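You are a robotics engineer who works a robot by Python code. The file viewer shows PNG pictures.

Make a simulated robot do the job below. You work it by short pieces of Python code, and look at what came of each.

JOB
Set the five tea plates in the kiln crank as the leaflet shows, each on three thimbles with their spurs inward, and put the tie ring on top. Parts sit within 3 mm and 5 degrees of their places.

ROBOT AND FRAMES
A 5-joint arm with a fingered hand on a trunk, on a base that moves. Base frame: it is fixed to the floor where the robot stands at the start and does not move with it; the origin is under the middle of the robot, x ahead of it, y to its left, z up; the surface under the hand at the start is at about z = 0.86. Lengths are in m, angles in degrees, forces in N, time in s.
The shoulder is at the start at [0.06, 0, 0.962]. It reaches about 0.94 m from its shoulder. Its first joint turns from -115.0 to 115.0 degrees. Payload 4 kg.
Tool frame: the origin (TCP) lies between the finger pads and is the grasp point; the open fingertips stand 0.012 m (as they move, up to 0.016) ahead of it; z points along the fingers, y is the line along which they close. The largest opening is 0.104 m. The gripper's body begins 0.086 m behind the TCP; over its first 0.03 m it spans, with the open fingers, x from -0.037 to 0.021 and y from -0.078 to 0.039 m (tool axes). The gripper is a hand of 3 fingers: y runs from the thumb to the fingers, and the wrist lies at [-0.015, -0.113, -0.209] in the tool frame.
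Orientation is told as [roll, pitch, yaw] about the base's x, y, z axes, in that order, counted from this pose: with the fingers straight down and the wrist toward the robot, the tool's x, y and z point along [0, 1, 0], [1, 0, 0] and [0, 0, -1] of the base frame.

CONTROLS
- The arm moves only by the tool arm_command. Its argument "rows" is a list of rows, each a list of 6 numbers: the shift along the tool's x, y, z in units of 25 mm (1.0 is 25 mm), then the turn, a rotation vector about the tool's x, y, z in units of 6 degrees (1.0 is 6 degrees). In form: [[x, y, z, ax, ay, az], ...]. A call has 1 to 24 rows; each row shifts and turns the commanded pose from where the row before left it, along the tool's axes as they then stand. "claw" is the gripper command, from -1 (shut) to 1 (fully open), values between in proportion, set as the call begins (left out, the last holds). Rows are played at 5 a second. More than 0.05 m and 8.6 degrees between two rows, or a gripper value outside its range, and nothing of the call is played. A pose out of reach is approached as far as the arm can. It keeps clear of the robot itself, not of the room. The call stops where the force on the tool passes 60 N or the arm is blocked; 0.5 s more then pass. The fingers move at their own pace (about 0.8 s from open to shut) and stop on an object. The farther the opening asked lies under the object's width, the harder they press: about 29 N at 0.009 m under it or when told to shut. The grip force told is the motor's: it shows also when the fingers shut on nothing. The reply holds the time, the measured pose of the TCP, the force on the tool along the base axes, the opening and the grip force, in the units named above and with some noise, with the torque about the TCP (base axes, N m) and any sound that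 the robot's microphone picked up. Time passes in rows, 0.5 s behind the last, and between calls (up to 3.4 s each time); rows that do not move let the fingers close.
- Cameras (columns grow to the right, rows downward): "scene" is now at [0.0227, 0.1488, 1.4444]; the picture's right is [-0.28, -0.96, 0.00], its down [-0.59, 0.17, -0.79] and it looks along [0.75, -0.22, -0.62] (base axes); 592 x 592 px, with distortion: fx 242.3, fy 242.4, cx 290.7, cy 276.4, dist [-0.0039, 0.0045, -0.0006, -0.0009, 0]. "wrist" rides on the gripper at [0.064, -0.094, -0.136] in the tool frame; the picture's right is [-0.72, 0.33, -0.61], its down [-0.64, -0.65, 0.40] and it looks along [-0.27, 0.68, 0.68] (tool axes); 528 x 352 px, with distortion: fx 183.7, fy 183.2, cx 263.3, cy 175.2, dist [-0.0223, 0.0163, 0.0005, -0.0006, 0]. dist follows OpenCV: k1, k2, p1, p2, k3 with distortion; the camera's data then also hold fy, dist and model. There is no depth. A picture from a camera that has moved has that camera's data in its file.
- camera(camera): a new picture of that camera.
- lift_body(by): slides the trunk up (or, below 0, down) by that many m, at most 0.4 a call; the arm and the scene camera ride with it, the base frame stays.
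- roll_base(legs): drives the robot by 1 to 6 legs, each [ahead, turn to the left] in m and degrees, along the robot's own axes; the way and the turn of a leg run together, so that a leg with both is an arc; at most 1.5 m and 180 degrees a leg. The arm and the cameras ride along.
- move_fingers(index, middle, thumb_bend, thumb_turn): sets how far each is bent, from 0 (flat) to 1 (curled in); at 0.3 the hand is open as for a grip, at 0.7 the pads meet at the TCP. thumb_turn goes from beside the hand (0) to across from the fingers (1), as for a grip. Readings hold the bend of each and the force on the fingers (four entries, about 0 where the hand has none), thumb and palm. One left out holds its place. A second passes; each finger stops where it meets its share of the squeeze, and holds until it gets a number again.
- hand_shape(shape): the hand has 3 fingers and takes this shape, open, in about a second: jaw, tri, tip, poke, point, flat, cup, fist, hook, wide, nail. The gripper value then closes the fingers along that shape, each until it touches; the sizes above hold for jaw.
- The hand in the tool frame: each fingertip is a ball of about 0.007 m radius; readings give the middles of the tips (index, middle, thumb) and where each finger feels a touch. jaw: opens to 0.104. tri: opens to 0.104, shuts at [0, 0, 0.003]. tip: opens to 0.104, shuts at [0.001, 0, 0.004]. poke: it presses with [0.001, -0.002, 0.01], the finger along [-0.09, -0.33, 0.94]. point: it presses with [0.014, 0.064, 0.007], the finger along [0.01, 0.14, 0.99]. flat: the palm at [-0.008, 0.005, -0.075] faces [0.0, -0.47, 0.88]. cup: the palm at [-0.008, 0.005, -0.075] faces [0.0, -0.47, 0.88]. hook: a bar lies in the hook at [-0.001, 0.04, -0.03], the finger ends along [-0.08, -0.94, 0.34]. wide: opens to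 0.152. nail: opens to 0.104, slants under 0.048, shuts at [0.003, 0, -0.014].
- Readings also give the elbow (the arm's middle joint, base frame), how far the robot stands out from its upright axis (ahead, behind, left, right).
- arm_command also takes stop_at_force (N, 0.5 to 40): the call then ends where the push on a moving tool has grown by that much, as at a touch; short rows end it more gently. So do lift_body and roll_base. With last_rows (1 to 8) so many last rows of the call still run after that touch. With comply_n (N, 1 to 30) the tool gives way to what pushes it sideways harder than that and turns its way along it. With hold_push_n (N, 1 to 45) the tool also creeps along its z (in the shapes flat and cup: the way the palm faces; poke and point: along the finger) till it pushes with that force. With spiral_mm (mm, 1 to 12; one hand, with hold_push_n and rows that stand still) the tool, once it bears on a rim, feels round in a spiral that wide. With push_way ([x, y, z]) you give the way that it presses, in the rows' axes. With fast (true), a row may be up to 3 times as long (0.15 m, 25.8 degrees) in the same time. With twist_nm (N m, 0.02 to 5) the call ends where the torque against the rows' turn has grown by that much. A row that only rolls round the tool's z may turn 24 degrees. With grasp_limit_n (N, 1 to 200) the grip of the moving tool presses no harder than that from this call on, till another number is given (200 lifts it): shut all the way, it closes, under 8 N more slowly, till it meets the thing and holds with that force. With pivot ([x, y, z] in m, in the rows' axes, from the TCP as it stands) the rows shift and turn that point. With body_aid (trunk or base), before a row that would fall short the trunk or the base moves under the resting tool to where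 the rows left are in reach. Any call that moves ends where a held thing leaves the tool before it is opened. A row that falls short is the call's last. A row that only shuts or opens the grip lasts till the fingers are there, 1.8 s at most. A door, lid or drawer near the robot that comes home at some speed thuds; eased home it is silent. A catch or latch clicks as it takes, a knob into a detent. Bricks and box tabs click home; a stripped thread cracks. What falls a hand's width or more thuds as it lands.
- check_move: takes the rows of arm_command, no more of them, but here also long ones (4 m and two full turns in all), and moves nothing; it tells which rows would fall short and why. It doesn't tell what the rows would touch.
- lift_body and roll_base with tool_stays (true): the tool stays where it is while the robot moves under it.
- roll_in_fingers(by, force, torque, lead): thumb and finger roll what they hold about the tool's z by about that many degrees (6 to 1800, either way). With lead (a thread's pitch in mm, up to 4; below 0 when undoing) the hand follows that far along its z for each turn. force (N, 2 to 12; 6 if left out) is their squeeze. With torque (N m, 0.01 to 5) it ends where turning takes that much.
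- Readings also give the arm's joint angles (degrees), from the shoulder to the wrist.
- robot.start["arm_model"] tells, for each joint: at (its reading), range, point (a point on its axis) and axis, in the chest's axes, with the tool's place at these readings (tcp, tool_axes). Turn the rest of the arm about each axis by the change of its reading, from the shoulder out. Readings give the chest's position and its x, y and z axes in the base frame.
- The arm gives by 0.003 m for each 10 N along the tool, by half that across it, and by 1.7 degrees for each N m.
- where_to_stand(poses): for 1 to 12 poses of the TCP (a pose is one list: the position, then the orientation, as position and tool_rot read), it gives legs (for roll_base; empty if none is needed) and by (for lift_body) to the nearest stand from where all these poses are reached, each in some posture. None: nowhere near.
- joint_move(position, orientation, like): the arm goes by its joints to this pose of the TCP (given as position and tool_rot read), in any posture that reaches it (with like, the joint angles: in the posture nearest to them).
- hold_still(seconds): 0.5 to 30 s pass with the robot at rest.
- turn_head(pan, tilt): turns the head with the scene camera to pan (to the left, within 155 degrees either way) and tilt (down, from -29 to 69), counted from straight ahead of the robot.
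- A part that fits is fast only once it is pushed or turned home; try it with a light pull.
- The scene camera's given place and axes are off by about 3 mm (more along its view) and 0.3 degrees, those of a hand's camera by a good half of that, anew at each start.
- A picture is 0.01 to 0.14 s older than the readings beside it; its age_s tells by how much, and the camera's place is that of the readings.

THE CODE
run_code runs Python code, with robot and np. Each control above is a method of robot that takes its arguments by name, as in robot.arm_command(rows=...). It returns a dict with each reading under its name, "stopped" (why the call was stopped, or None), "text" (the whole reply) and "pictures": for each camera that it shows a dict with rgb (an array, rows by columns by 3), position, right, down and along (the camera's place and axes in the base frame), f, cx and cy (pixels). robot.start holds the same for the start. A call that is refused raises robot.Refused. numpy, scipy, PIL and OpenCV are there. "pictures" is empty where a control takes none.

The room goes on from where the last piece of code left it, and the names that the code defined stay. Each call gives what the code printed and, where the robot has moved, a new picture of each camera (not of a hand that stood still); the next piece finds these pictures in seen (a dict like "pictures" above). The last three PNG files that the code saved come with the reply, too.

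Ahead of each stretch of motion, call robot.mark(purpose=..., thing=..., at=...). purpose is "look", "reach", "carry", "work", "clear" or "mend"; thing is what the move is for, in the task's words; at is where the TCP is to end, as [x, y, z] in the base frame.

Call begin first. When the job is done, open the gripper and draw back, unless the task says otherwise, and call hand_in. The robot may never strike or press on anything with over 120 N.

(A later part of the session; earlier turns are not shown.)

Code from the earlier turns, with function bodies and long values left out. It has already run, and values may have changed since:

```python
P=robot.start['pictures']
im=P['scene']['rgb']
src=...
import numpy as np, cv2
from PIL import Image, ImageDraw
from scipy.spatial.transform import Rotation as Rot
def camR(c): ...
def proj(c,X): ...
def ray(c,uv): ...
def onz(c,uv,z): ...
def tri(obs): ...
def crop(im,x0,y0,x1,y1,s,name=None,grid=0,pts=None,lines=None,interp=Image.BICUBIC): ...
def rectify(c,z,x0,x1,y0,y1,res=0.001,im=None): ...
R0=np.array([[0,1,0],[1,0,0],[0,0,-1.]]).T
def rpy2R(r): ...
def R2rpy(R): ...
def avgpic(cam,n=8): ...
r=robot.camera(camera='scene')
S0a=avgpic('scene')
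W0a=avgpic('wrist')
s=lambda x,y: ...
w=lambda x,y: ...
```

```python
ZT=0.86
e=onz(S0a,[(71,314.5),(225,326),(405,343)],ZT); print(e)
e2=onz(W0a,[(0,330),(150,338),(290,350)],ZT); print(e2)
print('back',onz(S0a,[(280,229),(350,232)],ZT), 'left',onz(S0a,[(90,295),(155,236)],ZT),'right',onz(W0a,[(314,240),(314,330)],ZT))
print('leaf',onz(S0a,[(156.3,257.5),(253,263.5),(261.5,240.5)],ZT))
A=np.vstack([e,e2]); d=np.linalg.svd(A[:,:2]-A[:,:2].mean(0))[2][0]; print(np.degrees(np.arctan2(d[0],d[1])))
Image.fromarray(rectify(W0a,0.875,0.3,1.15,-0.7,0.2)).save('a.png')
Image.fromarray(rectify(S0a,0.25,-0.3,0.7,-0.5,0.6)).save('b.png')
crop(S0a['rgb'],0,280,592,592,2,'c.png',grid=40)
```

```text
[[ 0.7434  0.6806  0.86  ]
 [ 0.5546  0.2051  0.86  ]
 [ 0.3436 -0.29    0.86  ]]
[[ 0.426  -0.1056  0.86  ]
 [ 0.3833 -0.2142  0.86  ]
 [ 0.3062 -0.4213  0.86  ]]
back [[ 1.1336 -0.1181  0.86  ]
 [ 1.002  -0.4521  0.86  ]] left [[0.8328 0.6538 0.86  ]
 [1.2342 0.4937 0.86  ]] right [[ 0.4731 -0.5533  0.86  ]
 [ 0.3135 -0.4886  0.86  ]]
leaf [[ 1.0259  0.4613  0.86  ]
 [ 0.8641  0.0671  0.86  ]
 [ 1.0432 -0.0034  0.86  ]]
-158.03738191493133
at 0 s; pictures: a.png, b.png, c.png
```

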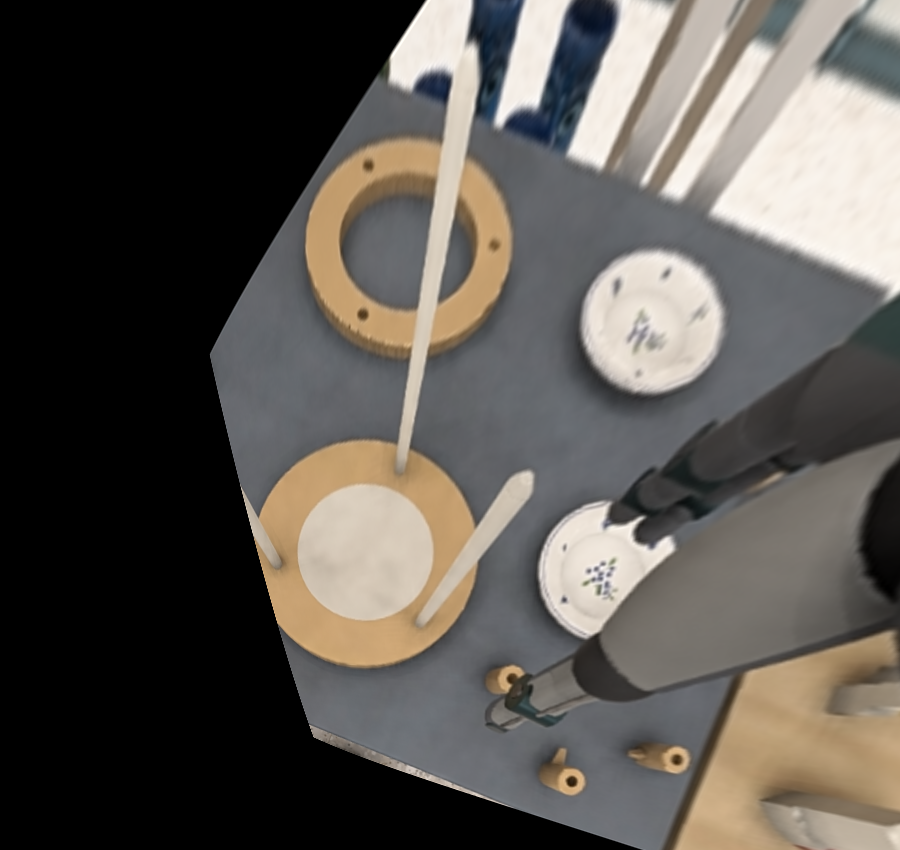

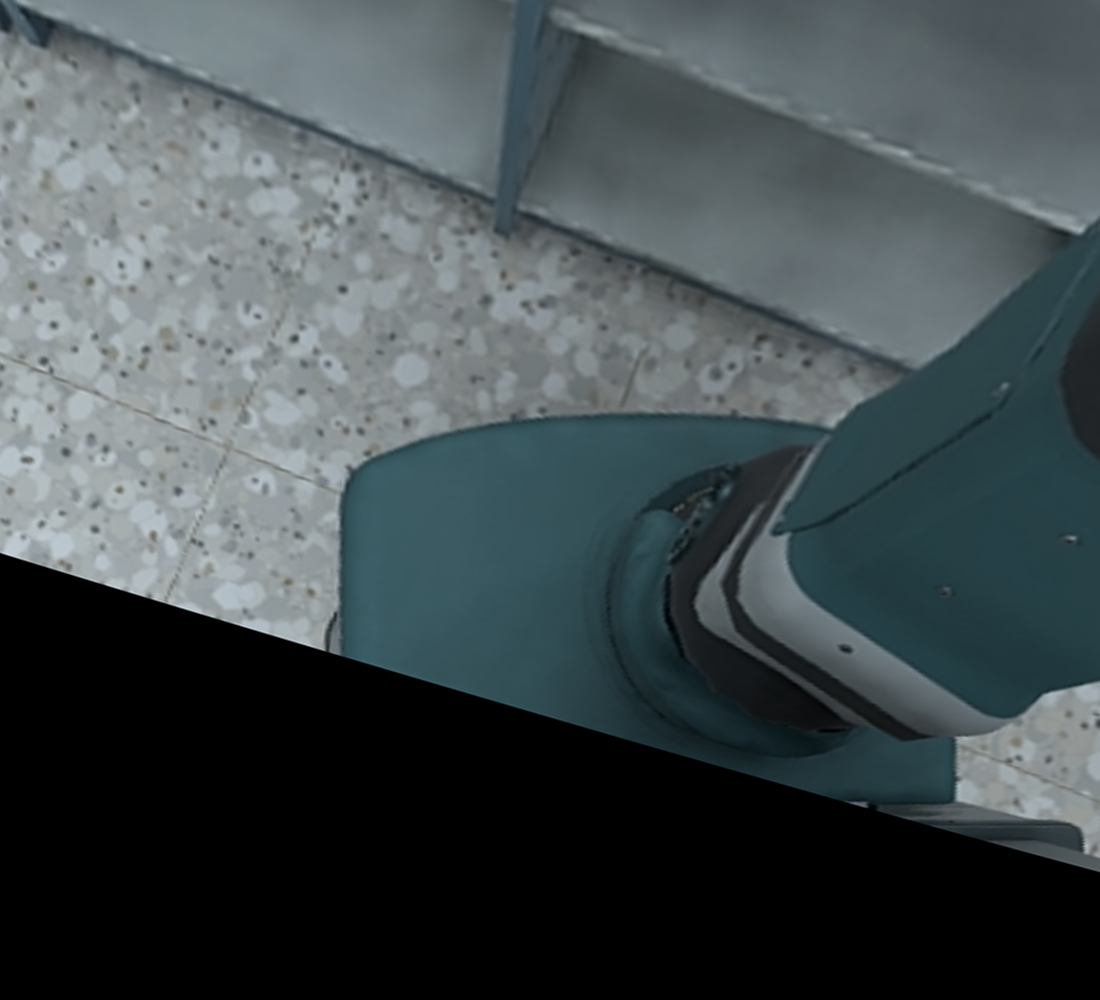

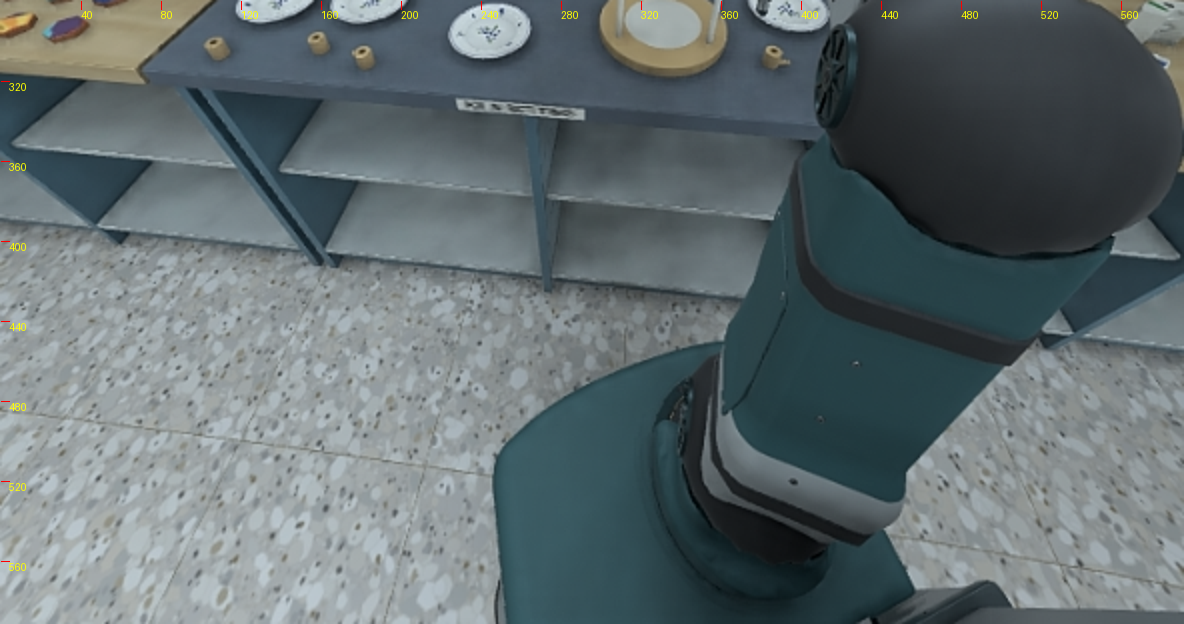

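```python
src2='''
AM=robot.start['arm_model']
_at=np.array(AM['at']); _pt=np.array(AM['point']); _ax=np.array(AM['axis'])
_Rt=np.array(AM['tool_axes']).T; _u,_s,_v=np.linalg.svd(_Rt); _Rt=_u@_v
A_T=_Rt.T@_ax[6]; A_T/=np.linalg.norm(A_T); P7_T=_Rt.T@(_pt[6]-AM['tcp']); P6_T=_Rt.T@(_pt[5]-AM['tcp'])
def Rz(a): return Rot.from_euler('z',a,degrees=True).as_matrix()
def wrap(a): return (np.asarray(a)+180)%360-180
TA=-22.0
def uv(p): p=np.asarray(p,float); return p[...,:2]@Rz(TA)[:2,:2]
def xy(q): q=np.asarray(q,float); return q[...,:2]@Rz(TA)[:2,:2].T
def fk(q):
    R=np.eye(3); t=np.zeros(3); pts={}
    for j in (0,1,3,5,6):
        pts[j]=R@_pt[j]+t
        Rj=Rot.from_rotvec(_ax[j]/np.linalg.norm(_ax[j])*np.radians(q[j]-_at[j])).as_matrix()
        t=t+R@(_pt[j]-Rj@_pt[j]); R=R@Rj
    return R@np.array(AM['tcp'])+t,R@_Rt,pts
def toolR(yaw,th,ph=0):
    # yaw: azimuth of tool y; th>0 leans the wrist toward tool -x; ph>0 dips tool y
    return Rz(yaw)@Rot.from_euler('y',ph,degrees=True).as_matrix()@Rot.from_euler('x',th,degrees=True).as_matrix()@R0
def solve_pose(g,th,sh,ph=0,gt=np.zeros(3)):
    # tool point gt at g; returns tcp,R,yaw,arm azimuth
    g=np.asarray(g,float); a0=toolR(0,th,ph)@A_T; psi=np.degrees(np.arctan2(a0[1],a0[0]))
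    w=toolR(0,th,ph)@(P7_T-gt); lat=(Rz(-psi)@w)[1]
    d=g[:2]-sh[:2]; al=np.degrees(np.arctan2(d[1],d[0])+np.arcsin(lat/np.linalg.norm(d)))
    R=toolR(al-psi,th,ph); return g-R@gt,R,al-psi,al
L1v=np.array([np.hypot(*(_pt[3]-_pt[1])[:2]),(_pt[3]-_pt[1])[2]]); L2v=np.array([np.hypot(*(_pt[5]-_pt[3])[:2]),(_pt[5]-_pt[3])[2]])
L1=np.linalg.norm(L1v); L2=np.linalg.norm(L2v); O1=np.degrees(np.arctan2(*L1v))-_at[1]; O2=np.degrees(np.arctan2(*L2v))-_at[1]-_at[3]
def ik(p,R,sh,head):
    w=p+R@P6_T; d=w-sh; r=np.hypot(d[0],d[1]); al=np.degrees(np.arctan2(d[1],d[0])); D=np.linalg.norm(d)
    if D>L1+L2-1e-4: return None
    e=np.degrees(np.arctan2(r,d[2])); b=np.degrees(np.arccos((L1**2+D*D-L2**2)/(2*L1*D))); c=np.degrees(np.arccos((L2**2+D*D-L1**2)/(2*L2*D)))
    q2=e-b-O1; q4=e+c-O2-q2; a=Rz(-al)@R@A_T; pit=np.degrees(np.arctan2(a[0],a[2]))%360; q6=pit-q2-q4
    y=Rz(-al)@R[:,0]; u=np.cross([0,1,0],a); q7=np.degrees(np.arctan2(y@np.cross(a,[0,1,0]),y[1]))
    el=sh+Rz(al)@np.array([L1*np.sin(np.radians(e-b)),0,L1*np.cos(np.radians(e-b))])
    return dict(q=np.array([float(wrap(head-al)),q2,0,q4,0,q6,q7]),elbow=el,wrist=w,off=np.degrees(np.arcsin(a[1])))
def shoulder(r):
    return np.array(r['chest position'])+np.array(r['chest axes'])[0]*0.06
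'''
open('lib2.py','w').write(src2); exec(src2)
print(A_T,P7_T,P6_T,L1,L2,O1,O2)
r0=robot.start; sh=shoulder(r0)
print(ik(np.array(r0['position']),rpy2R(r0['tool_rot']),sh,0))
for th in(-40,0,30):
    p,R,yw,al=solve_pose([0.47,-0.3,0.9],th,sh); k=ik(p,R,sh,0); pf,Rf,_=fk(k['q']); print(th,yw,al,k['q'],k['off'],pf+r0['chest position']-p,Rot.from_matrix(Rf@R.T).as_rotvec(degrees=True),R[:,2])
def rough(c,h,t):
    H=onz(c,h,0.89)[0]; o=[H[:2],uv(H)]
    if t is not None:
        T=onz(c,t,0.87)[0]; o+=[round(float(np.degrees(np.arctan2(*(T-H)[1::-1]))-TA)),round(float(np.hypot(*(T-H)[:2])),4)]
    return o
print('T2',rough(W0a,(266.2,312.8),(259.2,289.8)));print('T3',rough(W0a,(306,284),(290.5,285)));print('T1',rough(S0a,(386.3,304.7),(394,310.5)))
b=lambda x,y:(90+x/7-.5,215+y/7-.5)
for n,h,t in[('L1',b(117,601),None),('L2',b(476,585),None),('L3',b(637,635),b(604,640)),('L4',b(404,255),b(372,300)),('L5',b(466,170),None),('M1',b(1238,362),None),('M2',b(1264,193),None),('M3',b(1229,90),b(1258,108))]:
    print(n,rough(S0a,h,t))
print('foot',uv(onz(S0a,[(273,425),(166,413)],0)))
print('leaf top',[ (uv(onz(S0a,[(155,184.5),(255.5,188)],z)),z) for z in(1.1,1.13,1.15,1.17)])
```

```text
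[0.     0.6018 0.7986] [-0.0151 -0.0714 -0.1533] [-0.0152 -0.1135 -0.2092] 0.3414035881475179 0.35661252081215544 6.283057927971081 -6.006297458673018
{'q': array([ 33.4363,   0.6959,   0.    , 106.9542,   0.    ,  35.2488,   0.7701]), 'elbow': array([ 0.0941, -0.0224,  1.3006]), 'wrist': array([ 0.3856, -0.2148,  1.2286]), 'off': np.float64(-0.07984409266341883)}
-40 6.498223392848736 -33.966050896772636 [ 33.9772   4.9999   0.     130.4373   0.      -7.7168 -54.3581] 0.00885145754664025 [-0.     -0.0001  0.0001] [ 0.0017  0.004  -0.006 ] [ 0.0727 -0.6387 -0.766 ]
0 -37.905627831957915 -37.90383893789519 [ 37.9141   8.7339   0.     118.0038   0.      16.2629  -0.0068] 0.00617447344165917 [-0.0001 -0.      0.0001] [ 0.0024  0.0036 -0.0039] [ 0.  0. -1.]
30 -73.75126878780785 -40.18444474357748 [ 40.1893   5.3925   0.     129.2038   0.      -0.8367  43.8092] 0.003475834954678516 [-0.      0.      0.0001] [ 0.0044  0.0018 -0.002 ] [ 0.48    0.1399 -0.866 ]
T2 [array([ 0.374 , -0.3591]), array([ 0.4813, -0.1928]), 9, 0.0288]
T3 [array([ 0.3944, -0.4585]), array([ 0.5374, -0.2774]), 106, 0.0206]
T1 [array([ 0.471 , -0.3038]), array([ 0.5505, -0.1052]), -97, 0.0288]
L1 [array([0.7468, 0.5682]), array([0.4796, 0.8065])]
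L2 [array([0.7115, 0.4083]), array([0.5068, 0.6451])]
L3 [array([0.6548, 0.3329]), array([0.4824, 0.554 ]), 64, 0.0319]
L4 [array([1.0397, 0.4894]), array([0.7806, 0.8432]), 143, 0.0263]
L5 [array([1.1421, 0.4675]), array([0.8838, 0.8613])]
M1 [array([0.7879, 0.0242]), array([0.7215, 0.3176])]
M2 [array([ 0.966, -0.03 ]), array([0.9069, 0.3341])]
M3 [array([ 1.1145, -0.0374]), array([1.0473, 0.3828]), -53, 0.0219]
foot [[0.4865 0.2945]
 [0.4879 0.902 ]]
leaf top [(array([[0.9964, 0.8534],
       [0.9957, 0.4009]]), 1.1), (array([[0.9065, 0.7919],
       [0.9059, 0.3787]]), 1.13), (array([[0.8467, 0.7508],
       [0.8461, 0.3639]]), 1.15), (array([[0.7868, 0.7098],
       [0.7863, 0.3491]]), 1.17)]
at 0 s; pictures: none, as the robot has not moved
```

```python
def circ(c,n,r,k=24):
    n=np.array(n,float); n/=np.linalg.norm(n); a=np.cross(n,[1,0.1,0.2]); a/=np.linalg.norm(a); b=np.cross(n,a)
    t=np.linspace(0,2*np.pi,k+1); return np.array(c)+r*(np.outer(np.cos(t),a)+np.outer(np.sin(t),b))
p0=np.array(r0['position']); Rr=rpy2R(r0['tool_rot'])
T=lambda X:np.atleast_2d(X)@Rr.T+p0
CAM_T=Rr.T@(W0a['position']-p0); print(CAM_T)
lines=[proj(S0a,T(circ(P7_T+A_T*s,A_T,r))) for s,r in[(0.0,0.04),(0.03,0.035),(-0.07,0.05)]]
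lines.append(proj(S0a,T(circ(CAM_T,[0,0,1],0.015))))
box=np.array([[x,y,z] for x in(-0.037,0.021) for y in(-0.078,0.039) for z in(-0.086,-0.116)])
for i in range(8):
    for j in range(i):
        if bin(i^j).count('1')==1: lines.append(proj(S0a,T(box[[i,j]])))
pts=proj(S0a,T(np.array(r0['fingertips']+[CAM_T,P7_T,P6_T,[0,0,0]])))
I1=crop(S0a['rgb'],350,195,450,300,8,grid=10,pts=pts,lines=lines); I2=crop(S0a['rgb']*1.8,350,195,450,300,8,grid=10)
Image.fromarray(np.hstack([np.array(I1),np.array(I2)])).save('a.png')
crop(W0a['rgb']*1.3,200,100,528,352,4,'b.png',grid=20,pts=proj(W0a,T(np.array(r0['fingertips']+[[0,0,0],[-0.008,0.005,-0.075]]))))
```

```text
[ 0.0633 -0.0956 -0.1354]
at 0 s; pictures: a.png, b.png
```

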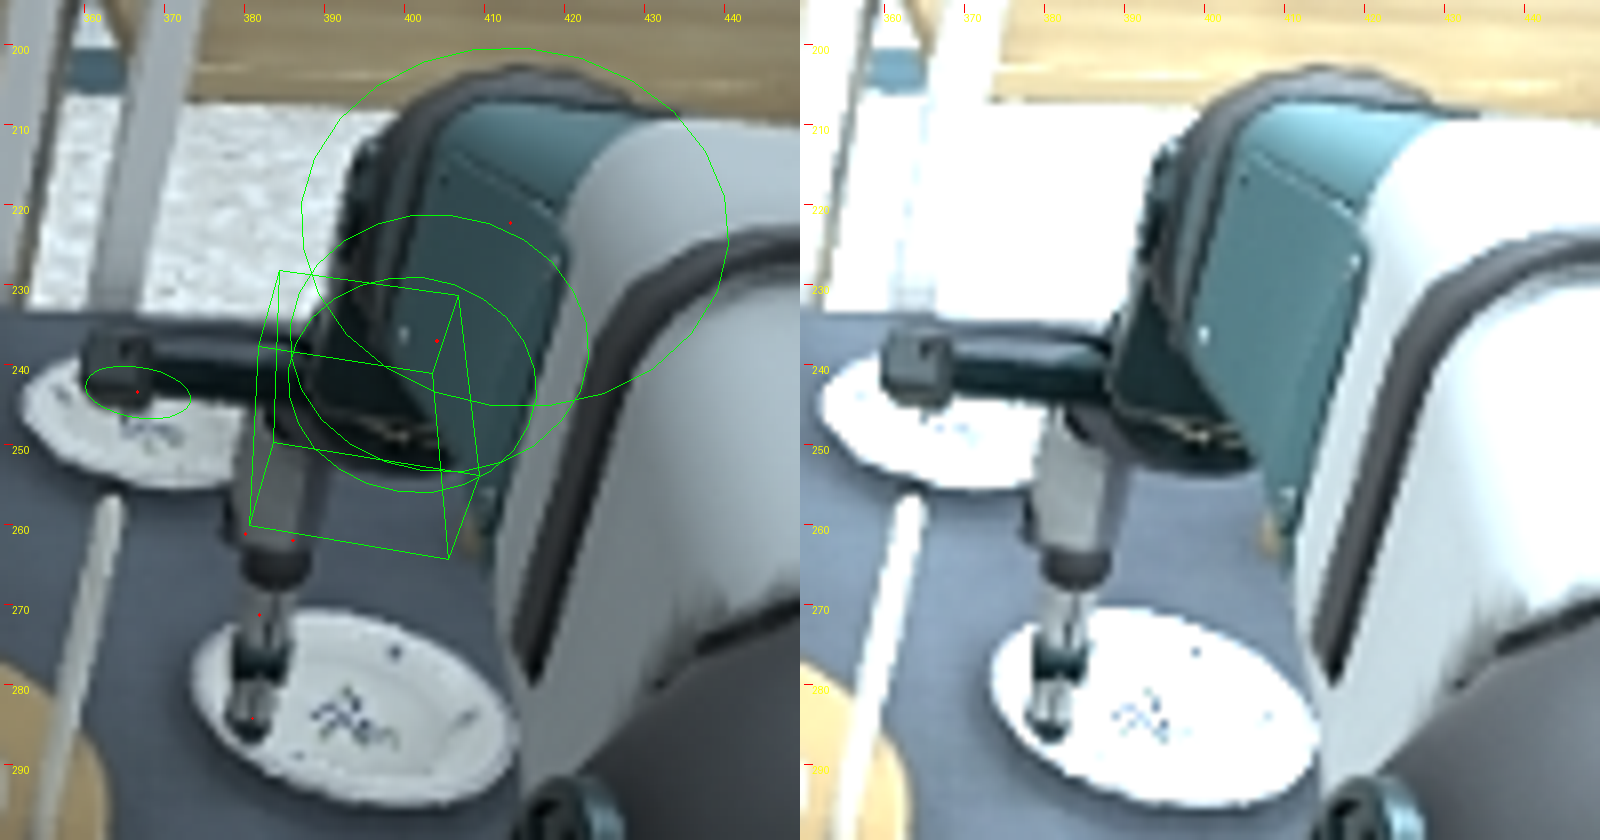

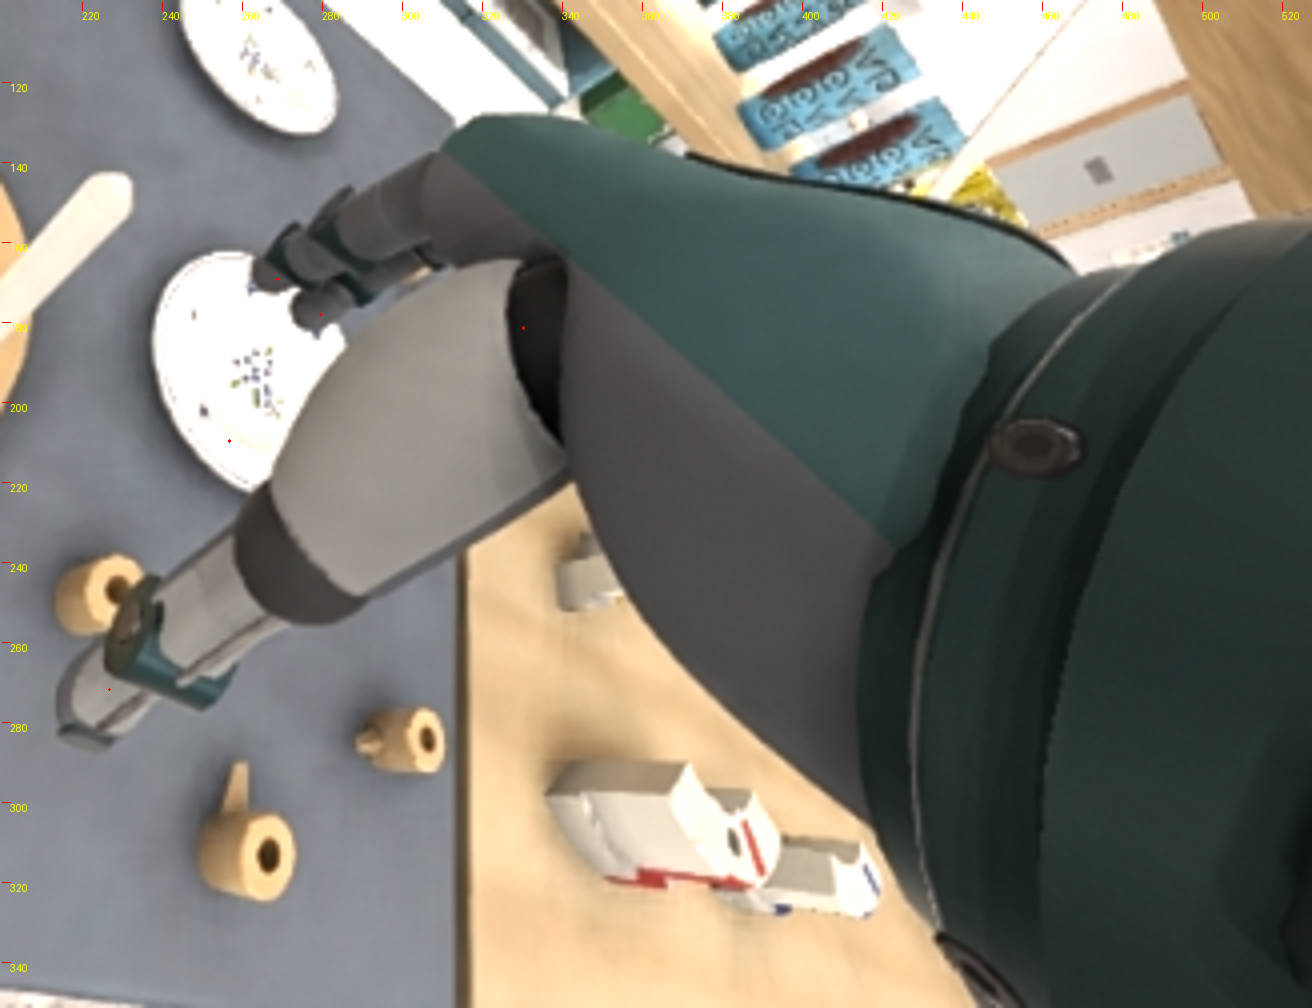

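```python
src3='''
CAM_AL=np.array([-0.27,0.68,0.68])
def caps(gap=0.028,tips=None):
    h=gap/2+0.007; C=[]
    C.append(('flange',P7_T-0.03*A_T,P7_T+0.018*A_T,0.037))
    for x in(-0.019,0.004): C.append(('palm',np.array([x,-0.05,-0.118]),np.array([x,0.035,-0.078]),0.019))
    k=0.03+0.55*h
    C.append(('thumb',np.array([0.003,-0.03,-0.085]),np.array([0.002,-k+0.003,-0.048]),0.014))
    C.append(('thumb',np.array([0.002,-k+0.003,-0.048]),np.array([0.001,-(k+h)/2-0.002,-0.02]),0.010))
    C.append(('ttip',np.array([0.001,-(k+h)/2-0.002,-0.02]),np.array([0.0,-h,0.003]),0.008))
    for x0,x1 in((0.013,0.005),(-0.012,-0.011)):
        C.append(('finger',np.array([x0,0.04,-0.07]),np.array([(x0+x1)/2,k+0.004,-0.03]),0.011))
        C.append(('ftip',np.array([(x0+x1)/2,k+0.004,-0.03]),np.array([x1,h,0.004]),0.0085))
    cc=np.array([0.064,-0.094,-0.136])-0.011*CAM_AL
    C.append(('cam',cc,cc,0.018)); C.append(('cam',P7_T+0.015*A_T,cc,0.011))
    C.append(('wrist',P6_T,P6_T+0.02*A_T,0.055))
    return C
def cloud(p,R,gap=0.028,elbow=None,n=7):
    X=[];r=[];nm=[]
    for name,a,b,rad in caps(gap):
        m=max(2,int(np.linalg.norm(b-a)/0.006))
        for t in np.linspace(0,1,m): X.append(p+R@(a+(b-a)*t)); r.append(rad); nm.append(name)
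    if elbow is not None:
        w=p+R@P6_T
        for t in np.linspace(0.05,1,20): X.append(w+(elbow-w)*t); r.append(0.055+0.02*t); nm.append('fore')
    return np.array(X),np.array(r),nm
def dcyl(X,c,rad,z1):
    dr=np.hypot(X[:,0]-c[0],X[:,1]-c[1])-rad; dz=X[:,2]-z1
    return np.where((dr>0)&(dz>0),np.hypot(dr,dz),np.maximum(dr,dz))
'''
open('lib3.py','w').write(src3); exec(src3)
ROD={'A':np.array([0.675,-0.198]),'B':np.array([0.524,-0.2175]),'C':np.array([0.583,-0.0786])}
ZB=0.881; ZTIP=1.058; CEN=np.mean(list(ROD.values()),0)
for k in ROD: print(k,uv(ROD[k]),np.linalg.norm(ROD[k]-CEN),np.degrees(np.arctan2(*(CEN-ROD[k])[::-1]))-TA)
def clear_th(rod,lev,th,sh,head=TA,gap=0.04):
    g=np.r_[ROD[rod],ZB+0.03*lev+0.021]; p,R,yw,al=solve_pose(g,th,sh,gt=np.array([0.001,0,0.004])); k=ik(p,R,sh,head)
    if k is None: return -1,'reach',al
    X,r,nm=cloud(p,R,gap,k['elbow']); best=(1,'')
    for n,c in ROD.items():
        d=dcyl(X,c,0.005,ZTIP)-r
        if n==rod: d[[x in('ttip','ftip') for x in nm]]=1
        else: d=np.minimum(d,dcyl(X,c,0.015,ZB+0.03*(lev+1))-r)
        i=d.argmin(); best=min(best,(d[i],n+nm[i]))
    return best[0],best[1],al
for lev in(0,1,2):
  for rod in 'ABC':
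    print('lev',lev,rod)
    for v in(-0.3,-0.15,0.02,0.15,0.3,0.45,0.6):
        sh=np.r_[xy([0.12,v]),1.12]
        print('  v=%5.2f a=%4.0f'%(v,clear_th(rod,lev,30,sh)[2]-TA),' '.join('%d:%3.0f%-7s'%(th,clear_th(rod,lev,th,sh)[0]*1000,clear_th(rod,lev,th,sh)[1]) for th in(-45,-35,-28,22,28,35,45)))
```

```text
A [0.7    0.0693] 0.08757790817323746 179.6518916520906
B [ 0.5673 -0.0054] 0.087680328466538 59.02672876742967
C [0.57   0.1455] 0.08679982718876805 -60.71942247135844
lev 0 A
  v=-0.30 a=  29 -45:-46Bwrist  -35:-39Bwrist  -28:-23Bwrist  22:-13Bwrist  28:-20Bwrist  35:-21Bwrist  45:-13Bwrist 
  v=-0.15 a=  17 -45:-18Bwrist  -35:-19Bwrist  -28:-11Bwrist  22:-30Bwrist  28:-44Bwrist  35:-49Bwrist  45:-34Bflange
  v= 0.02 a=   1 -45: 20Cwrist  -35: 15Apalm   -28:  4Apalm   22:-17Bwrist  28:-22Bwrist  35:-19Bwrist  45:-10Bflange
  v= 0.15 a= -12 -45:-14Cwrist  -35:-13Cwrist  -28: -6Ccam    22: 10Apalm   28:  9Bwrist  35: 14Bwrist  45: 13Ccam   
  v= 0.30 a= -25 -45:-46Cwrist  -35:-39Cwrist  -28:-23Cwrist  22: -3Cwrist  28: -7Cwrist  35: -7Cwrist  45:  0Cwrist 
  v= 0.45 a= -36 -45:-31Cwrist  -35:-31Cwrist  -28:-20Cwrist  22:-24Cwrist  28:-34Cwrist  35:-36Cwrist  45:-23Cwrist 
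  v= 0.60 a= -45 -45: -7Cwrist  -35:-11Cwrist  -28: -6Cwrist  22:-32Cwrist  28:-44Cwrist  35:-48Cwrist  45:-40Cflange
lev 0 B
  v=-0.30 a=  29 -45: 27Bthumb  -35: 15Bpalm   -28:  4Bpalm   22: 10Bpalm   28: 19Bpalm   35: 25Bthumb  45: 27Bthumb 
  v=-0.15 a=  13 -45: 27Bthumb  -35: 15Bpalm   -28:  4Bpalm   22: 10Bpalm   28: 19Bpalm   35: 25Bthumb  45: 27Bthumb 
  v= 0.02 a=  -8 -45: 27Bthumb  -35: 15Bpalm   -28:  4Bpalm   22: 10Bpalm   28: 19Bpalm   35: 25Bthumb  45: 27Bthumb 
  v= 0.15 a= -24 -45: 27Bthumb  -35: 15Bpalm   -28:  4Bpalm   22: 10Bpalm   28: 19Bpalm   35: 25Bthumb  45: 27Bthumb 
  v= 0.30 a= -38 -45: 27Bthumb  -35: 15Bpalm   -28:  4Bpalm   22: 10Bpalm   28: 19Bpalm   35: 25Bthumb  45: 27Bthumb 
  v= 0.45 a= -49 -45: 27Bthumb  -35: 15Bpalm   -28:  4Bpalm   22: 10Bpalm   28: 19Bpalm   35: 25Bthumb  45: 27Bthumb 
  v= 0.60 a= -56 -45: 25Cwrist  -35: 15Bpalm   -28:  4Bpalm   22: 10Bpalm   28: 19Bpalm   35: 25Bthumb  45: 27Bthumb 
lev 0 C
  v=-0.30 a=  41 -45: 27Cthumb  -35: 15Cpalm   -28:  4Cpalm   22: 10Cpalm   28: 19Cpalm   35: 25Cthumb  45: 27Cthumb 
  v=-0.15 a=  29 -45: 27Cthumb  -35: 15Cpalm   -28:  4Cpalm   22: 10Cpalm   28: 19Cpalm   35: 25Cthumb  45: 27Cthumb 
  v= 0.02 a=  11 -45: 27Cthumb  -35: 15Cpalm   -28:  4Cpalm   22: 10Cpalm   28: 19Cpalm   35: 25Cthumb  45: 27Cthumb 
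  v= 0.15 a=  -5 -45: 27Cthumb  -35: 15Cpalm   -28:  4Cpalm   22: 10Cpalm   28: 19Cpalm   35: 25Cthumb  45: 27Cthumb 
  v= 0.30 a= -23 -45: 27Cthumb  -35: 15Cpalm   -28:  4Cpalm   22: 10Cpalm   28: 19Cpalm   35: 25Cthumb  45: 27Cthumb 
  v= 0.45 a= -38 -45: 27Cthumb  -35: 15Cpalm   -28:  4Cpalm   22: 10Cpalm   28: 19Cpalm   35: 25Cthumb  45: 27Cthumb 
  v= 0.60 a= -49 -45: 27Cthumb  -35: 15Cpalm   -28:  4Cpalm   22: 10Cpalm   28: 19Cpalm   35: 25Cthumb  45: 27Cthumb 
lev 1 A
  v=-0.30 a=  29 -45:-28Bwrist  -35:-10Bwrist  -28:  4Apalm   22:  7Bwrist  28: -2Bwrist  35:-12Bwrist  45:-13Bwrist 
  v=-0.15 a=  17 -45:-10Bwrist  -35:  1Bwrist  -28:  4Apalm   22: -2Bwrist  28:-14Bwrist  35:-28Bwrist  45:-34Bflange
  v= 0.02 a=   1 -45: 24Cwrist  -35: 15Apalm   -28:  4Apalm   22:  5Bwrist  28: -4Bwrist  35:-11Bwrist  45:-10Bflange
  v= 0.15 a= -12 -45: -7Cwrist  -35:  4Cwrist  -28: -6Ccam    22: 10Apalm   28: 19Apalm   35: 19Bflange 45: 18Bflange
  v= 0.30 a= -25 -45:-28Cwrist  -35:-10Cwrist  -28:  4Apalm   22: 10Apalm   28:  7Cwrist  35: -0Cwrist  45:  0Cwrist 
  v= 0.45 a= -36 -45:-21Cwrist  -35: -6Cwrist  -28:  4Apalm   22:  1Cwrist  28:-11Cwrist  35:-22Cwrist  45:-23Cwrist 
  v= 0.60 a= -45 -45: -1Cwrist  -35:  6Cwrist  -28:  4Apalm   22: -3Cwrist  28:-14Cwrist  35:-28Cwrist  45:-40Cflange
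lev 1 B
  v=-0.30 a=  29 -45: 27Bthumb  -35: 15Bpalm   -28:  4Bpalm   22: 10Bpalm   28: 19Bpalm   35: 25Bthumb  45: 27Bthumb 
  v=-0.15 a=  13 -45: 27Bthumb  -35: 15Bpalm   -28:  4Bpalm   22: 10Bpalm   28: 19Bpalm   35: 25Bthumb  45: 27Bthumb 
  v= 0.02 a=  -8 -45: 27Bthumb  -35: 15Bpalm   -28:  4Bpalm   22: 10Bpalm   28: 19Bpalm   35: 25Bthumb  45: 27Bthumb 
  v= 0.15 a= -24 -45: 27Bthumb  -35: 15Bpalm   -28:  4Bpalm   22: 10Bpalm   28: 19Bpalm   35: 25Bthumb  45: 27Bthumb 
  v= 0.30 a= -38 -45: 27Bthumb  -35: 15Bpalm   -28:  4Bpalm   22: 10Bpalm   28: 19Bpalm   35: 25Bthumb  45: 27Bthumb 
  v= 0.45 a= -49 -45: 27Bthumb  -35: 15Bpalm   -28:  4Bpalm   22: 10Bpalm   28: 19Bpalm   35: 25Bthumb  45: 27Bthumb 
  v= 0.60 a= -56 -45: 27Bthumb  -35: 15Bpalm   -28:  4Bpalm   22: 10Bpalm   28: 19Bpalm   35: 25Bthumb  45: 27Bthumb 
lev 1 C
  v=-0.30 a=  41 -45: 27Cthumb  -35: 15Cpalm   -28:  4Cpalm   22: 10Cpalm   28: 19Cpalm   35: 25Cthumb  45: 27Cthumb 
  v=-0.15 a=  29 -45: 27Cthumb  -35: 15Cpalm   -28:  4Cpalm   22: 10Cpalm   28: 19Cpalm   35: 25Cthumb  45: 27Cthumb 
  v= 0.02 a=  11 -45: 27Cthumb  -35: 15Cpalm   -28:  4Cpalm   22: 10Cpalm   28: 19Cpalm   35: 25Cthumb  45: 27Cthumb 
  v= 0.15 a=  -5 -45: 27Cthumb  -35: 15Cpalm   -28:  4Cpalm   22: 10Cpalm   28: 19Cpalm   35: 25Cthumb  45: 27Cthumb 
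  v= 0.30 a= -23 -45: 27Cthumb  -35: 15Cpalm   -28:  4Cpalm   22: 10Cpalm   28: 19Cpalm   35: 25Cthumb  45: 27Cthumb 
  v= 0.45 a= -38 -45: 27Cthumb  -35: 15Cpalm   -28:  4Cpalm   22: 10Cpalm   28: 19Cpalm   35: 25Cthumb  45: 27Cthumb 
  v= 0.60 a= -49 -45: 27Cthumb  -35: 15Cpalm   -28:  4Cpalm   22: 10Cpalm   28: 19Cpalm   35: 25Cthumb  45: 27Cthumb 
lev 2 A
  v=-0.30 a=  29 -45:  1Bwrist  -35: 13Bcam    -28:  4Apalm   22: 10Apalm   28: 19Apalm   35: 11Bwrist  45: -2Bwrist 
  v=-0.15 a=  17 -45: 11Bwrist  -35: 15Apalm   -28:  4Apalm   22: 10Apalm   28: 14Bflange 35: -3Bflange 45:-27Bflange
  v= 0.02 a=   1 -45: 27Athumb  -35: 15Apalm   -28:  4Apalm   22: 10Apalm   28: 15Bflange 35:  2Bflange 45:-10Bflange
  v= 0.15 a= -12 -45:  9Cflange -35:  7Ccam    -28: -6Ccam    22: 10Apalm   28: 19Apalm   35: 21Bflange 45: 18Bflange
  v= 0.30 a= -25 -45:-11Ccam    -35: -2Ccam    -28:  4Apalm   22: 10Apalm   28: 19Apalm   35: 19Cwrist  45:  9Cwrist 
  v= 0.45 a= -36 -45:  5Cwrist  -35: 15Apalm   -28:  4Apalm   22: 10Apalm   28: 18Cwrist  35:  4Cflange 45:-15Cflange
  v= 0.60 a= -45 -45: 18Cwrist  -35: 15Apalm   -28:  4Apalm   22: 10Apalm   28: 12Cflange 35: -5Cflange 45:-31Cflange
lev 2 B
  v=-0.30 a=  29 -45: 27Bthumb  -35: 15Bpalm   -28:  4Bpalm   22: 10Bpalm   28: 19Bpalm   35: 25Bthumb  45: 27Bthumb 
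  v=-0.15 a=  13 -45: 27Bthumb  -35: 15Bpalm   -28:  4Bpalm   22: 10Bpalm   28: 19Bpalm   35: 25Bthumb  45: 27Bthumb 
  v= 0.02 a=  -8 -45: 27Bthumb  -35: 15Bpalm   -28:  4Bpalm   22: 10Bpalm   28: 19Bpalm   35: 25Bthumb  45: 27Bthumb 
  v= 0.15 a= -24 -45: 27Bthumb  -35: 15Bpalm   -28:  4Bpalm   22: 10Bpalm   28: 19Bpalm   35: 25Bthumb  45: 27Bthumb 
  v= 0.30 a= -38 -45: 27Bthumb  -35: 15Bpalm   -28:  4Bpalm   22: 10Bpalm   28: 19Bpalm   35: 25Bthumb  45: 27Bthumb 
  v= 0.45 a= -49 -45: 27Bthumb  -35: 15Bpalm   -28:  4Bpalm   22: 10Bpalm   28: 19Bpalm   35: 25Bthumb  45: 27Bthumb 
  v= 0.60 a= -56 -45: 27Bthumb  -35: 15Bpalm   -28:  4Bpalm   22: 10Bpalm   28: 19Bpalm   35: 25Bthumb  45: 27Bthumb 
lev 2 C
  v=-0.30 a=  41 -45: 27Cthumb  -35: 15Cpalm   -28:  4Cpalm   22: 10Cpalm   28: 19Cpalm   35: 25Cthumb  45: 27Cthumb 
  v=-0.15 a=  29 -45: 27Cthumb  -35: 15Cpalm   -28:  4Cpalm   22: 10Cpalm   28: 19Cpalm   35: 25Cthumb  45: 27Cthumb 
  v= 0.02 a=  11 -45: 27Cthumb  -35: 15Cpalm   -28:  4Cpalm   22: 10Cpalm   28: 19Cpalm   35: 25Cthumb  45: 27Cthumb 
  v= 0.15 a=  -5 -45: 27Cthumb  -35: 15Cpalm   -28:  4Cpalm   22: 10Cpalm   28: 19Cpalm   35: 25Cthumb  45: 27Cthumb 
  v= 0.30 a= -23 -45: 27Cthumb  -35: 15Cpalm   -28:  4Cpalm   22: 10Cpalm   28: 19Cpalm   35: 25Cthumb  45: 27Cthumb 
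  v= 0.45 a= -38 -45: 27Cthumb  -35: 15Cpalm   -28:  4Cpalm   22: 10Cpalm   28: 19Cpalm   35: 25Cthumb  45: 27Cthumb 
  v= 0.60 a= -49 -45: 27Cthumb  -35: 15Cpalm   -28:  4Cpalm   22: 10Cpalm   28: 19Cpalm   35: 25Cthumb  45: 27Cthumb
at 0 s; pictures: none, as the robot has not moved
```

```python
src4='''
LOG=[]; ST={}
def upd(r,show=True):
    ST['r']=r; ST['p']=np.array(r['position']); ST['R']=rpy2R(r['tool_rot'])
    if 'chest position' in r: ST['sh']=shoulder(r); ST['head']=r['robot x, y, heading'][2]
    LOG.append({k:v for k,v in r.items() if k not in('pictures',)})
    if show: print('t',r['t'],'stop',r['stopped'],'p',r['position'],r['tool_rot'],'F',r['wrist_force'],r['ft_torque'],'gap',r['finger_gap'],r['grip_force'])
    return r
def wpic(n=4,cam='wrist'):
    cs=[robot.camera(camera=cam)['pictures'][cam] for i in range(n)]
    c=dict(cs[-1]); c['rgb']=np.mean([x['rgb'].astype(np.float32) for x in cs],0); return c
def params(R):
    yaw=np.degrees(np.arctan2(R[1,1],R[0,1])); ph=np.degrees(np.arcsin(-R[2,1]))
    M=(toolR(yaw,0,ph)).T@R
    return yaw,np.degrees(np.arctan2(M[0,2],M[2,2])),ph
def rows_of(poses,p0,R0_):
    rows=[]
    for p,R in poses:
        rows.append([float(x) for x in np.r_[R0_.T@(p-p0)/0.025,Rot.from_matrix(R0_.T@R).as_rotvec(degrees=True)/6]]); p0,R0_=p,R
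    return rows
'''
open('lib4.py','w').write(src4); exec(src4)
robot.mark(purpose='reach',thing='thimble',at=[0.471,-0.304,0.881])
r=upd(robot.hand_shape(shape='tip')); print(r['text'])
c=wpic(); print(c['position'],c['right'],c['down'],c['along'])
print(params(toolR(10,25,7)))
```

```text
t 0.9 stop None p [0.4892, -0.2649, 1.0197] [0.4, -0.1, -34.1] F [-0.2, 0.5, 0.0] [-0.01, -0.01, -0.01] gap 0.1033 0.1
t: 0.9
position: [0.4892, -0.2649, 1.0197]
tool_rot: [0.4, -0.1, -34.1]
wrist_force: [-0.2, 0.5, 0.0]
ft_torque: [-0.01, -0.01, -0.01]
finger_gap: 0.1033
grip_force: 0.1
shape: tip
bend: [0.31, 0.9, 0.3, 0.97]
finger forces: [0.1, 0.0, 0.0, 0.0, 0.0, 0.1]
fingertips: [[-0.0007, 0.0576, 0.0034], [-0.0089, -0.0033, -0.0436], [0.0004, -0.0587, 0.0023]]
joint angles: [33.5, 0.7, 0.0, 107.1, 0.0, 35.3, 0.7]
elbow: [0.0958, -0.0215, 1.3011]
trunk travel left (down, up): [-0.475, 0.515]
robot x, y, heading: [-0.0008, -0.0005, -0.0]
stands out: [0.548, 0.286, 0.326, 0.326]
chest position: [-0.0005, 0.0005, 0.9617]
chest axes: [[1.0, 0.0, 0.0], [0.0, 1.0, 0.0], [0.0, 0.0, 1.0]]
head pan, tilt: [-16.3, 38.2]
[ 0.4447 -0.1595  1.1554] [-0.1358 -0.7822  0.608 ] [-0.8976 -0.1626 -0.4097] [ 0.4193 -0.6013 -0.6801]
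(np.float64(9.999999999999998), np.float64(24.999999999999996), np.float64(7.0))
at 1 s; pictures: scene, wrist
```

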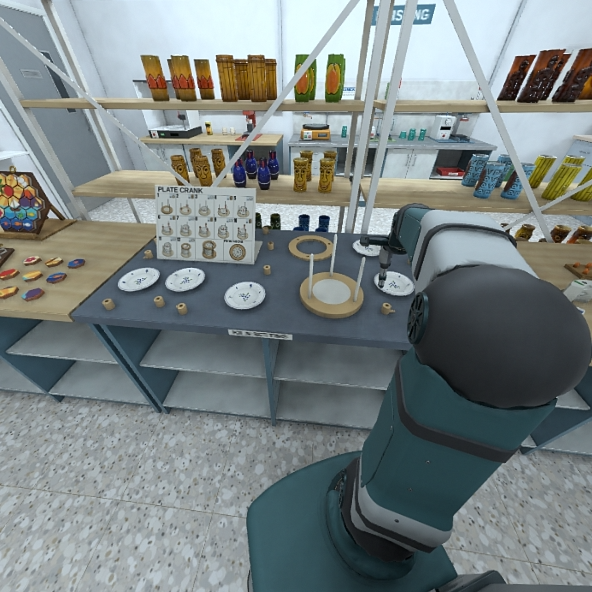

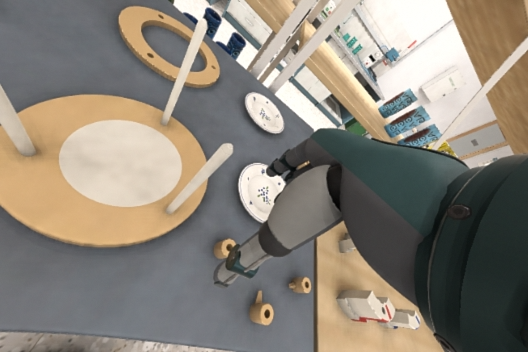

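```python
src5='''
from scipy.optimize import brentq
def dense(W,rad):
    # W: rows [x,y,z,th,ph,vmax]; corners rounded within rad (m)
    W=np.array(W,float); sc=np.array([1,1,1,0.004,0.004,0]); out=[W[0]]
    rad=np.broadcast_to(rad,len(W))
    def seg(a,b,v):
        n=max(2,int(np.linalg.norm((b-a)*sc)/0.001))
        for t in np.linspace(0,1,n+1)[1:]: x=a+(b-a)*t; x[5]=v; out.append(x)
    cur=W[0]
    for i in range(1,len(W)):
        if i==len(W)-1: seg(cur,W[i],W[i][5]); break
        l0=np.linalg.norm((W[i]-W[i-1])*sc); l1=np.linalg.norm((W[i+1]-W[i])*sc)
        a=W[i]+(W[i-1]-W[i])*min(0.5,rad[i]/max(l0,1e-9)); b=W[i]+(W[i+1]-W[i])*min(0.5,rad[i]/max(l1,1e-9))
        seg(cur,a,W[i][5]); n=max(2,int(np.linalg.norm((b-a)*sc)/0.0007))
        for t in np.linspace(0,1,n+1)[1:]:
            x=(1-t)**2*a+2*t*(1-t)*W[i]+t*t*b; x[5]=W[i][5]*(1-t)+W[i+1][5]*t; out.append(x)
        cur=b
    out=np.array(out); out[0,5]=out[1,5]; return out
def state(gt):
    p,R=ST['p'],ST['R']; yw,th,ph=params(R); return np.r_[p+R@gt,th,ph]
def plan(W,gt,rad=0.04,wmax=38,acc=0.45,sh=None,start=None):
    sh=ST['sh'] if sh is None else sh
    s0=state(gt) if start is None else np.array(start,float)
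    D=dense([np.r_[s0,W[0][5]]]+[np.array(w,float) for w in W],np.r_[0,np.broadcast_to(rad,len(W))])
    PR=[solve_pose(d[:3],d[3],sh,d[4],gt)[:2] for d in D]
    dp=np.array([np.linalg.norm(PR[i+1][0]-PR[i][0]) for i in range(len(D)-1)])
    da=np.degrees((Rot.from_matrix(np.array([x[1] for x in PR[:-1]])).inv()*Rot.from_matrix(np.array([x[1] for x in PR[1:]]))).magnitude())
    ds=np.maximum(np.maximum(dp,da*0.004),1e-7)
    vl=ds/np.maximum(np.maximum(dp/D[1:,5],da/wmax),1e-7)
    v=np.r_[0,np.minimum(vl[:-1],vl[1:]),0]
    for i in range(len(ds)): v[i+1]=min(v[i+1],np.sqrt(v[i]**2+2*acc*ds[i]))
    for i in range(len(ds)-1,-1,-1): v[i]=min(v[i],np.sqrt(v[i+1]**2+2*acc*ds[i]))
    t=np.r_[0,np.cumsum(2*ds/np.maximum(v[:-1]+v[1:],1e-6))]; n=max(1,int(np.ceil(t[-1]/0.2)))
    ts=np.linspace(0,t[-1],n+1)[1:]
    Q=np.array([np.interp(ts,t,D[:,k]) for k in range(5)]).T
    return [solve_pose(q[:3],q[3],sh,q[4],gt)[:2] for q in Q]
OBJ={}
def dleaf(X):
    q=uv(X); u,v,z=q[:,0],q[:,1],X[:,2]
    dv=np.maximum(0.386-v,v-0.815); n=np.array([-0.26,0.16]); n=n/np.linalg.norm(n)
    ds=np.maximum(np.maximum((u-0.775)*n[0]+(z-0.86)*n[1],u-0.975),z-1.125)
    return np.where((dv>0)&(ds>0),np.hypot(dv,ds),np.maximum(dv,ds))
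def check(poses,gap=0.046,skip=(),own=None,sh=None,head=None,held=None,show=True):
    sh=ST['sh'] if sh is None else sh; head=ST['head'] if head is None else head
    res={}; qs=[]
    def put(k,d,nm,i):
        j=d.argmin()
        if k not in res or d[j]<res[k][0]: res[k]=(d[j],nm[j],i)
    for i,(p,R) in enumerate(poses):
        k=ik(p,R,sh,head)
        if k is None: print('OUT OF REACH row',i); return None
        qs.append(k['q']); X,r,nm=cloud(p,R,gap,k['elbow'])
        put('table',X[:,2]-r-ZT,nm,i); put('leaf',dleaf(X)-r,nm,i); put('shelf',1.16-uv(X)[:,0]-r,nm,i)
        tipm=np.array([x in('ttip','ftip') for x in nm])
        for n,c in ROD.items():
            put('rod'+n,dcyl(X,c,0.005,ZTIP)-r,nm,i)
        for n,(c,rad,z1) in OBJ.items():
            if n not in skip: put(n,dcyl(X,c,rad,z1)-r,nm,i)
    qs=np.array(qs); rg=np.array(AM['range']); m=np.minimum(qs.min(0)-rg[:,0],rg[:,1]-qs.max(0))[[0,1,3,5,6]]
    L=sorted(res.items(),key=lambda x:x[1][0])
    if show: print(len(poses),'rows; joint margins',m.round(0),'| clear:',' '.join('%s %.0f(%s@%d)'%(k,v[0]*1000,v[1],v[2]) for k,v in L[:5]))
    return L[0][1][0],m.min()
def play(poses,**kw):
    rows=rows_of(poses,ST['p'],ST['R']); nch=int(np.ceil(len(rows)/24)); m=int(np.ceil(len(rows)/nch))
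    for i in range(0,len(rows),m):
        r=upd(robot.arm_command(rows=rows[i:i+m],**kw))
        if r['stopped']: print(r['text']); return r
    p,R=poses[-1]; print('  err mm',((ST['p']-p)*1000).round(1),'deg',Rot.from_matrix(ST['R']@R.T).as_rotvec(degrees=True).round(2))
    return r
def claw(gap): return float(np.clip(gap/0.052-1,-1,1))
def th_for_yaw(g,yaw,gt,sh=None,ph=0,lo=-75,hi=75):
    sh=ST['sh'] if sh is None else sh
    return brentq(lambda t:float(wrap(solve_pose(g,t,sh,ph,gt)[2]-yaw)),lo,hi)
def inward(rod):
    c=np.mean(list(ROD.values()),0); return np.degrees(np.arctan2(*(c-ROD[rod])[::-1]))
'''
open('lib5.py','w').write(src5); exec(src5)
TH={'T1':[0.4705,-0.3037,-119],'T2':[0.374,-0.359,-13],'T3':[0.394,-0.4585,84],'T4':[0.68,-0.56,None],'L1':[0.7468,0.5682,None],'L2':[0.7115,0.4083,None],'L3':[0.6548,0.3329,42],'L4':[1.0397,0.4894,121],'L5':[1.15,0.465,None],'M1':[0.7879,0.0242,None],'M2':[0.966,-0.03,None],'M3':[1.1145,-0.0374,-75]}
PL={'P1':[0.86,0.49],'P2':[0.81,0.328],'P3':[0.663,0.127],'P4':[0.578,-0.41],'P5':[0.828,-0.452]}
for k,v in TH.items(): OBJ[k]=(np.array(v[:2]),0.03,0.89)
for k,v in PL.items(): OBJ[k]=(np.array(v[:2]),0.072,0.88)
OBJ['ring']=(np.array([0.91,-0.208]),0.105,0.875); OBJ['crank']=(CEN,0.112,0.882)
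GT=np.array([0,0,0.007])
g1=np.r_[TH['T1'][:2],0.881]
yaw2=solve_pose(np.r_[ROD['C'],0.9],30,ST['sh'],0,GT)[2]
th1=th_for_yaw(g1,yaw2-(inward('C')-TH['T1'][2]),GT); print(yaw2,th1)
R1=solve_pose(g1,th1,ST['sh'],0,GT)[1]
hov=g1-R1[:,2]*0.055
poses=plan([[*hov,th1,0,0.2]],GT); check(poses,0.08,skip=['T1'])
print(robot.check_move(rows=rows_of(poses,ST['p'],ST['R']))['text'])
```

```text
-46.298672247254856 41.727649554690096
11 rows; joint margins [ 68.  14.   9.  80. 116.] | clear: T2 27(ftip@10) table 48(ftip@10) rodB 53(palm@0) T3 67(finger@10) P4 82(ftip@9)
every row is in reach
fingertips at the last pose, as now bent (base frame): [[0.436, -0.367, 0.925], [0.394, -0.309, 0.953], [0.426, -0.25, 0.926]]
at 1 s; pictures: scene, wrist
```

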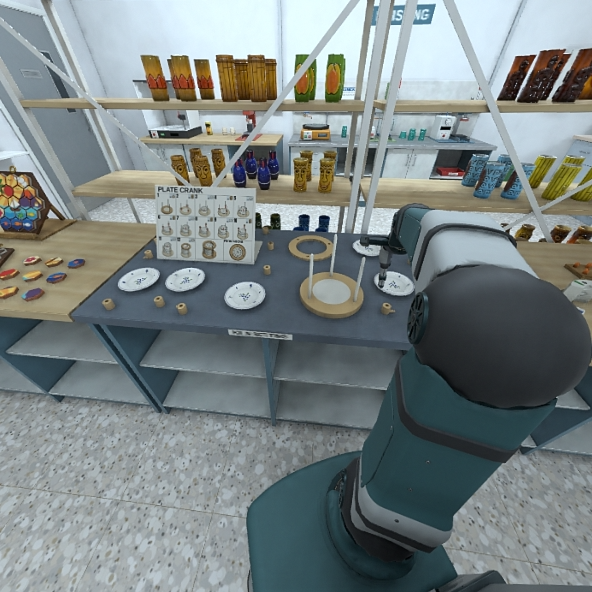

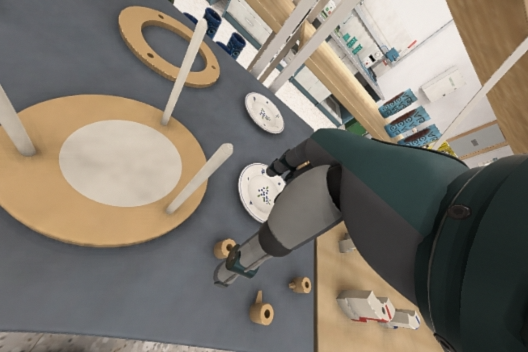

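```python
VIEWS=[]
def snap(tag,n=4):
    c=wpic(n); c['tag']=tag; c['p']=ST['p'].copy(); c['R']=ST['R'].copy(); c['tips']=np.array(ST['r']['fingertips']); VIEWS.append(c); return c
snap('start')
robot.mark(purpose='reach',thing='thimble',at=[float(x) for x in g1])
r=play(poses,claw=claw(0.05)); print(r['text'])
c=snap('hovT1')
print(ST['R'].T@(c['position']-ST['p']),(ST['R'].T@camR(c)).T); c0=VIEWS[0]; print(c0['R'].T@(c0['position']-c0['p']),(c0['R'].T@camR(c0)).T)
u0,v0=proj(c,g1)[0].astype(int)
crop(c['rgb'],u0-50,v0-50,u0+50,v0+50,10,'a.png',grid=10,pts=proj(c,[np.r_[g1[:2],0.89]]))
crop(c['rgb'],0,0,528,352,3,'b.png',grid=20)
```

```text
t 3.6 stop None p [0.4278, -0.3084, 0.9283] [41.8, 0.2, -85.9] F [0.0, -0.4, -0.1] [0.01, 0.01, 0.0] gap 0.0461 0.0
  err mm [-1.8  0.4  1. ] deg [ 0.2  -0.06 -0.08]
t: 3.6
position: [0.4278, -0.3084, 0.9283]
tool_rot: [41.8, 0.2, -85.9]
wrist_force: [0.0, -0.4, -0.1]
ft_torque: [0.01, 0.01, 0.0]
finger_gap: 0.0461
grip_force: 0.0
shape: tip
bend: [0.5, 0.93, 0.52, 1.0]
finger forces: [0.0, 0.0, 0.0, 0.0, 0.1, 0.1]
fingertips: [[-0.0001, 0.0316, 0.0037], [-0.0089, -0.0046, -0.0465], [-0.0003, -0.0326, 0.0024]]
joint angles: [44.4, -2.9, 0.0, 138.7, 0.0, -9.3, 56.2]
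elbow: [0.0764, -0.0125, 1.3016]
joints allow a turn about the tool's z of: [0.0, 0.0]
trunk travel left (down, up): [-0.475, 0.515]
robot x, y, heading: [-0.0008, -0.0005, -0.0]
stands out: [0.445, 0.286, 0.326, 0.362]
chest position: [-0.0005, 0.0006, 0.9617]
chest axes: [[1.0, 0.0, 0.0], [0.0, 1.0, -0.0001], [0.0, 0.0001, 1.0]]
head pan, tilt: [-16.3, 38.2]
[ 0.0647 -0.0944 -0.1334] [[-0.7189  0.3249 -0.6145]
 [-0.6414 -0.6508  0.4062]
 [-0.2679  0.6862  0.6763]]
[ 0.0633 -0.0957 -0.1354] [[-0.7196  0.3272 -0.6124]
 [-0.6407 -0.6528  0.4041]
 [-0.2676  0.6832  0.6794]]
at 4 s; pictures: scene, wrist, a.png, b.png
```

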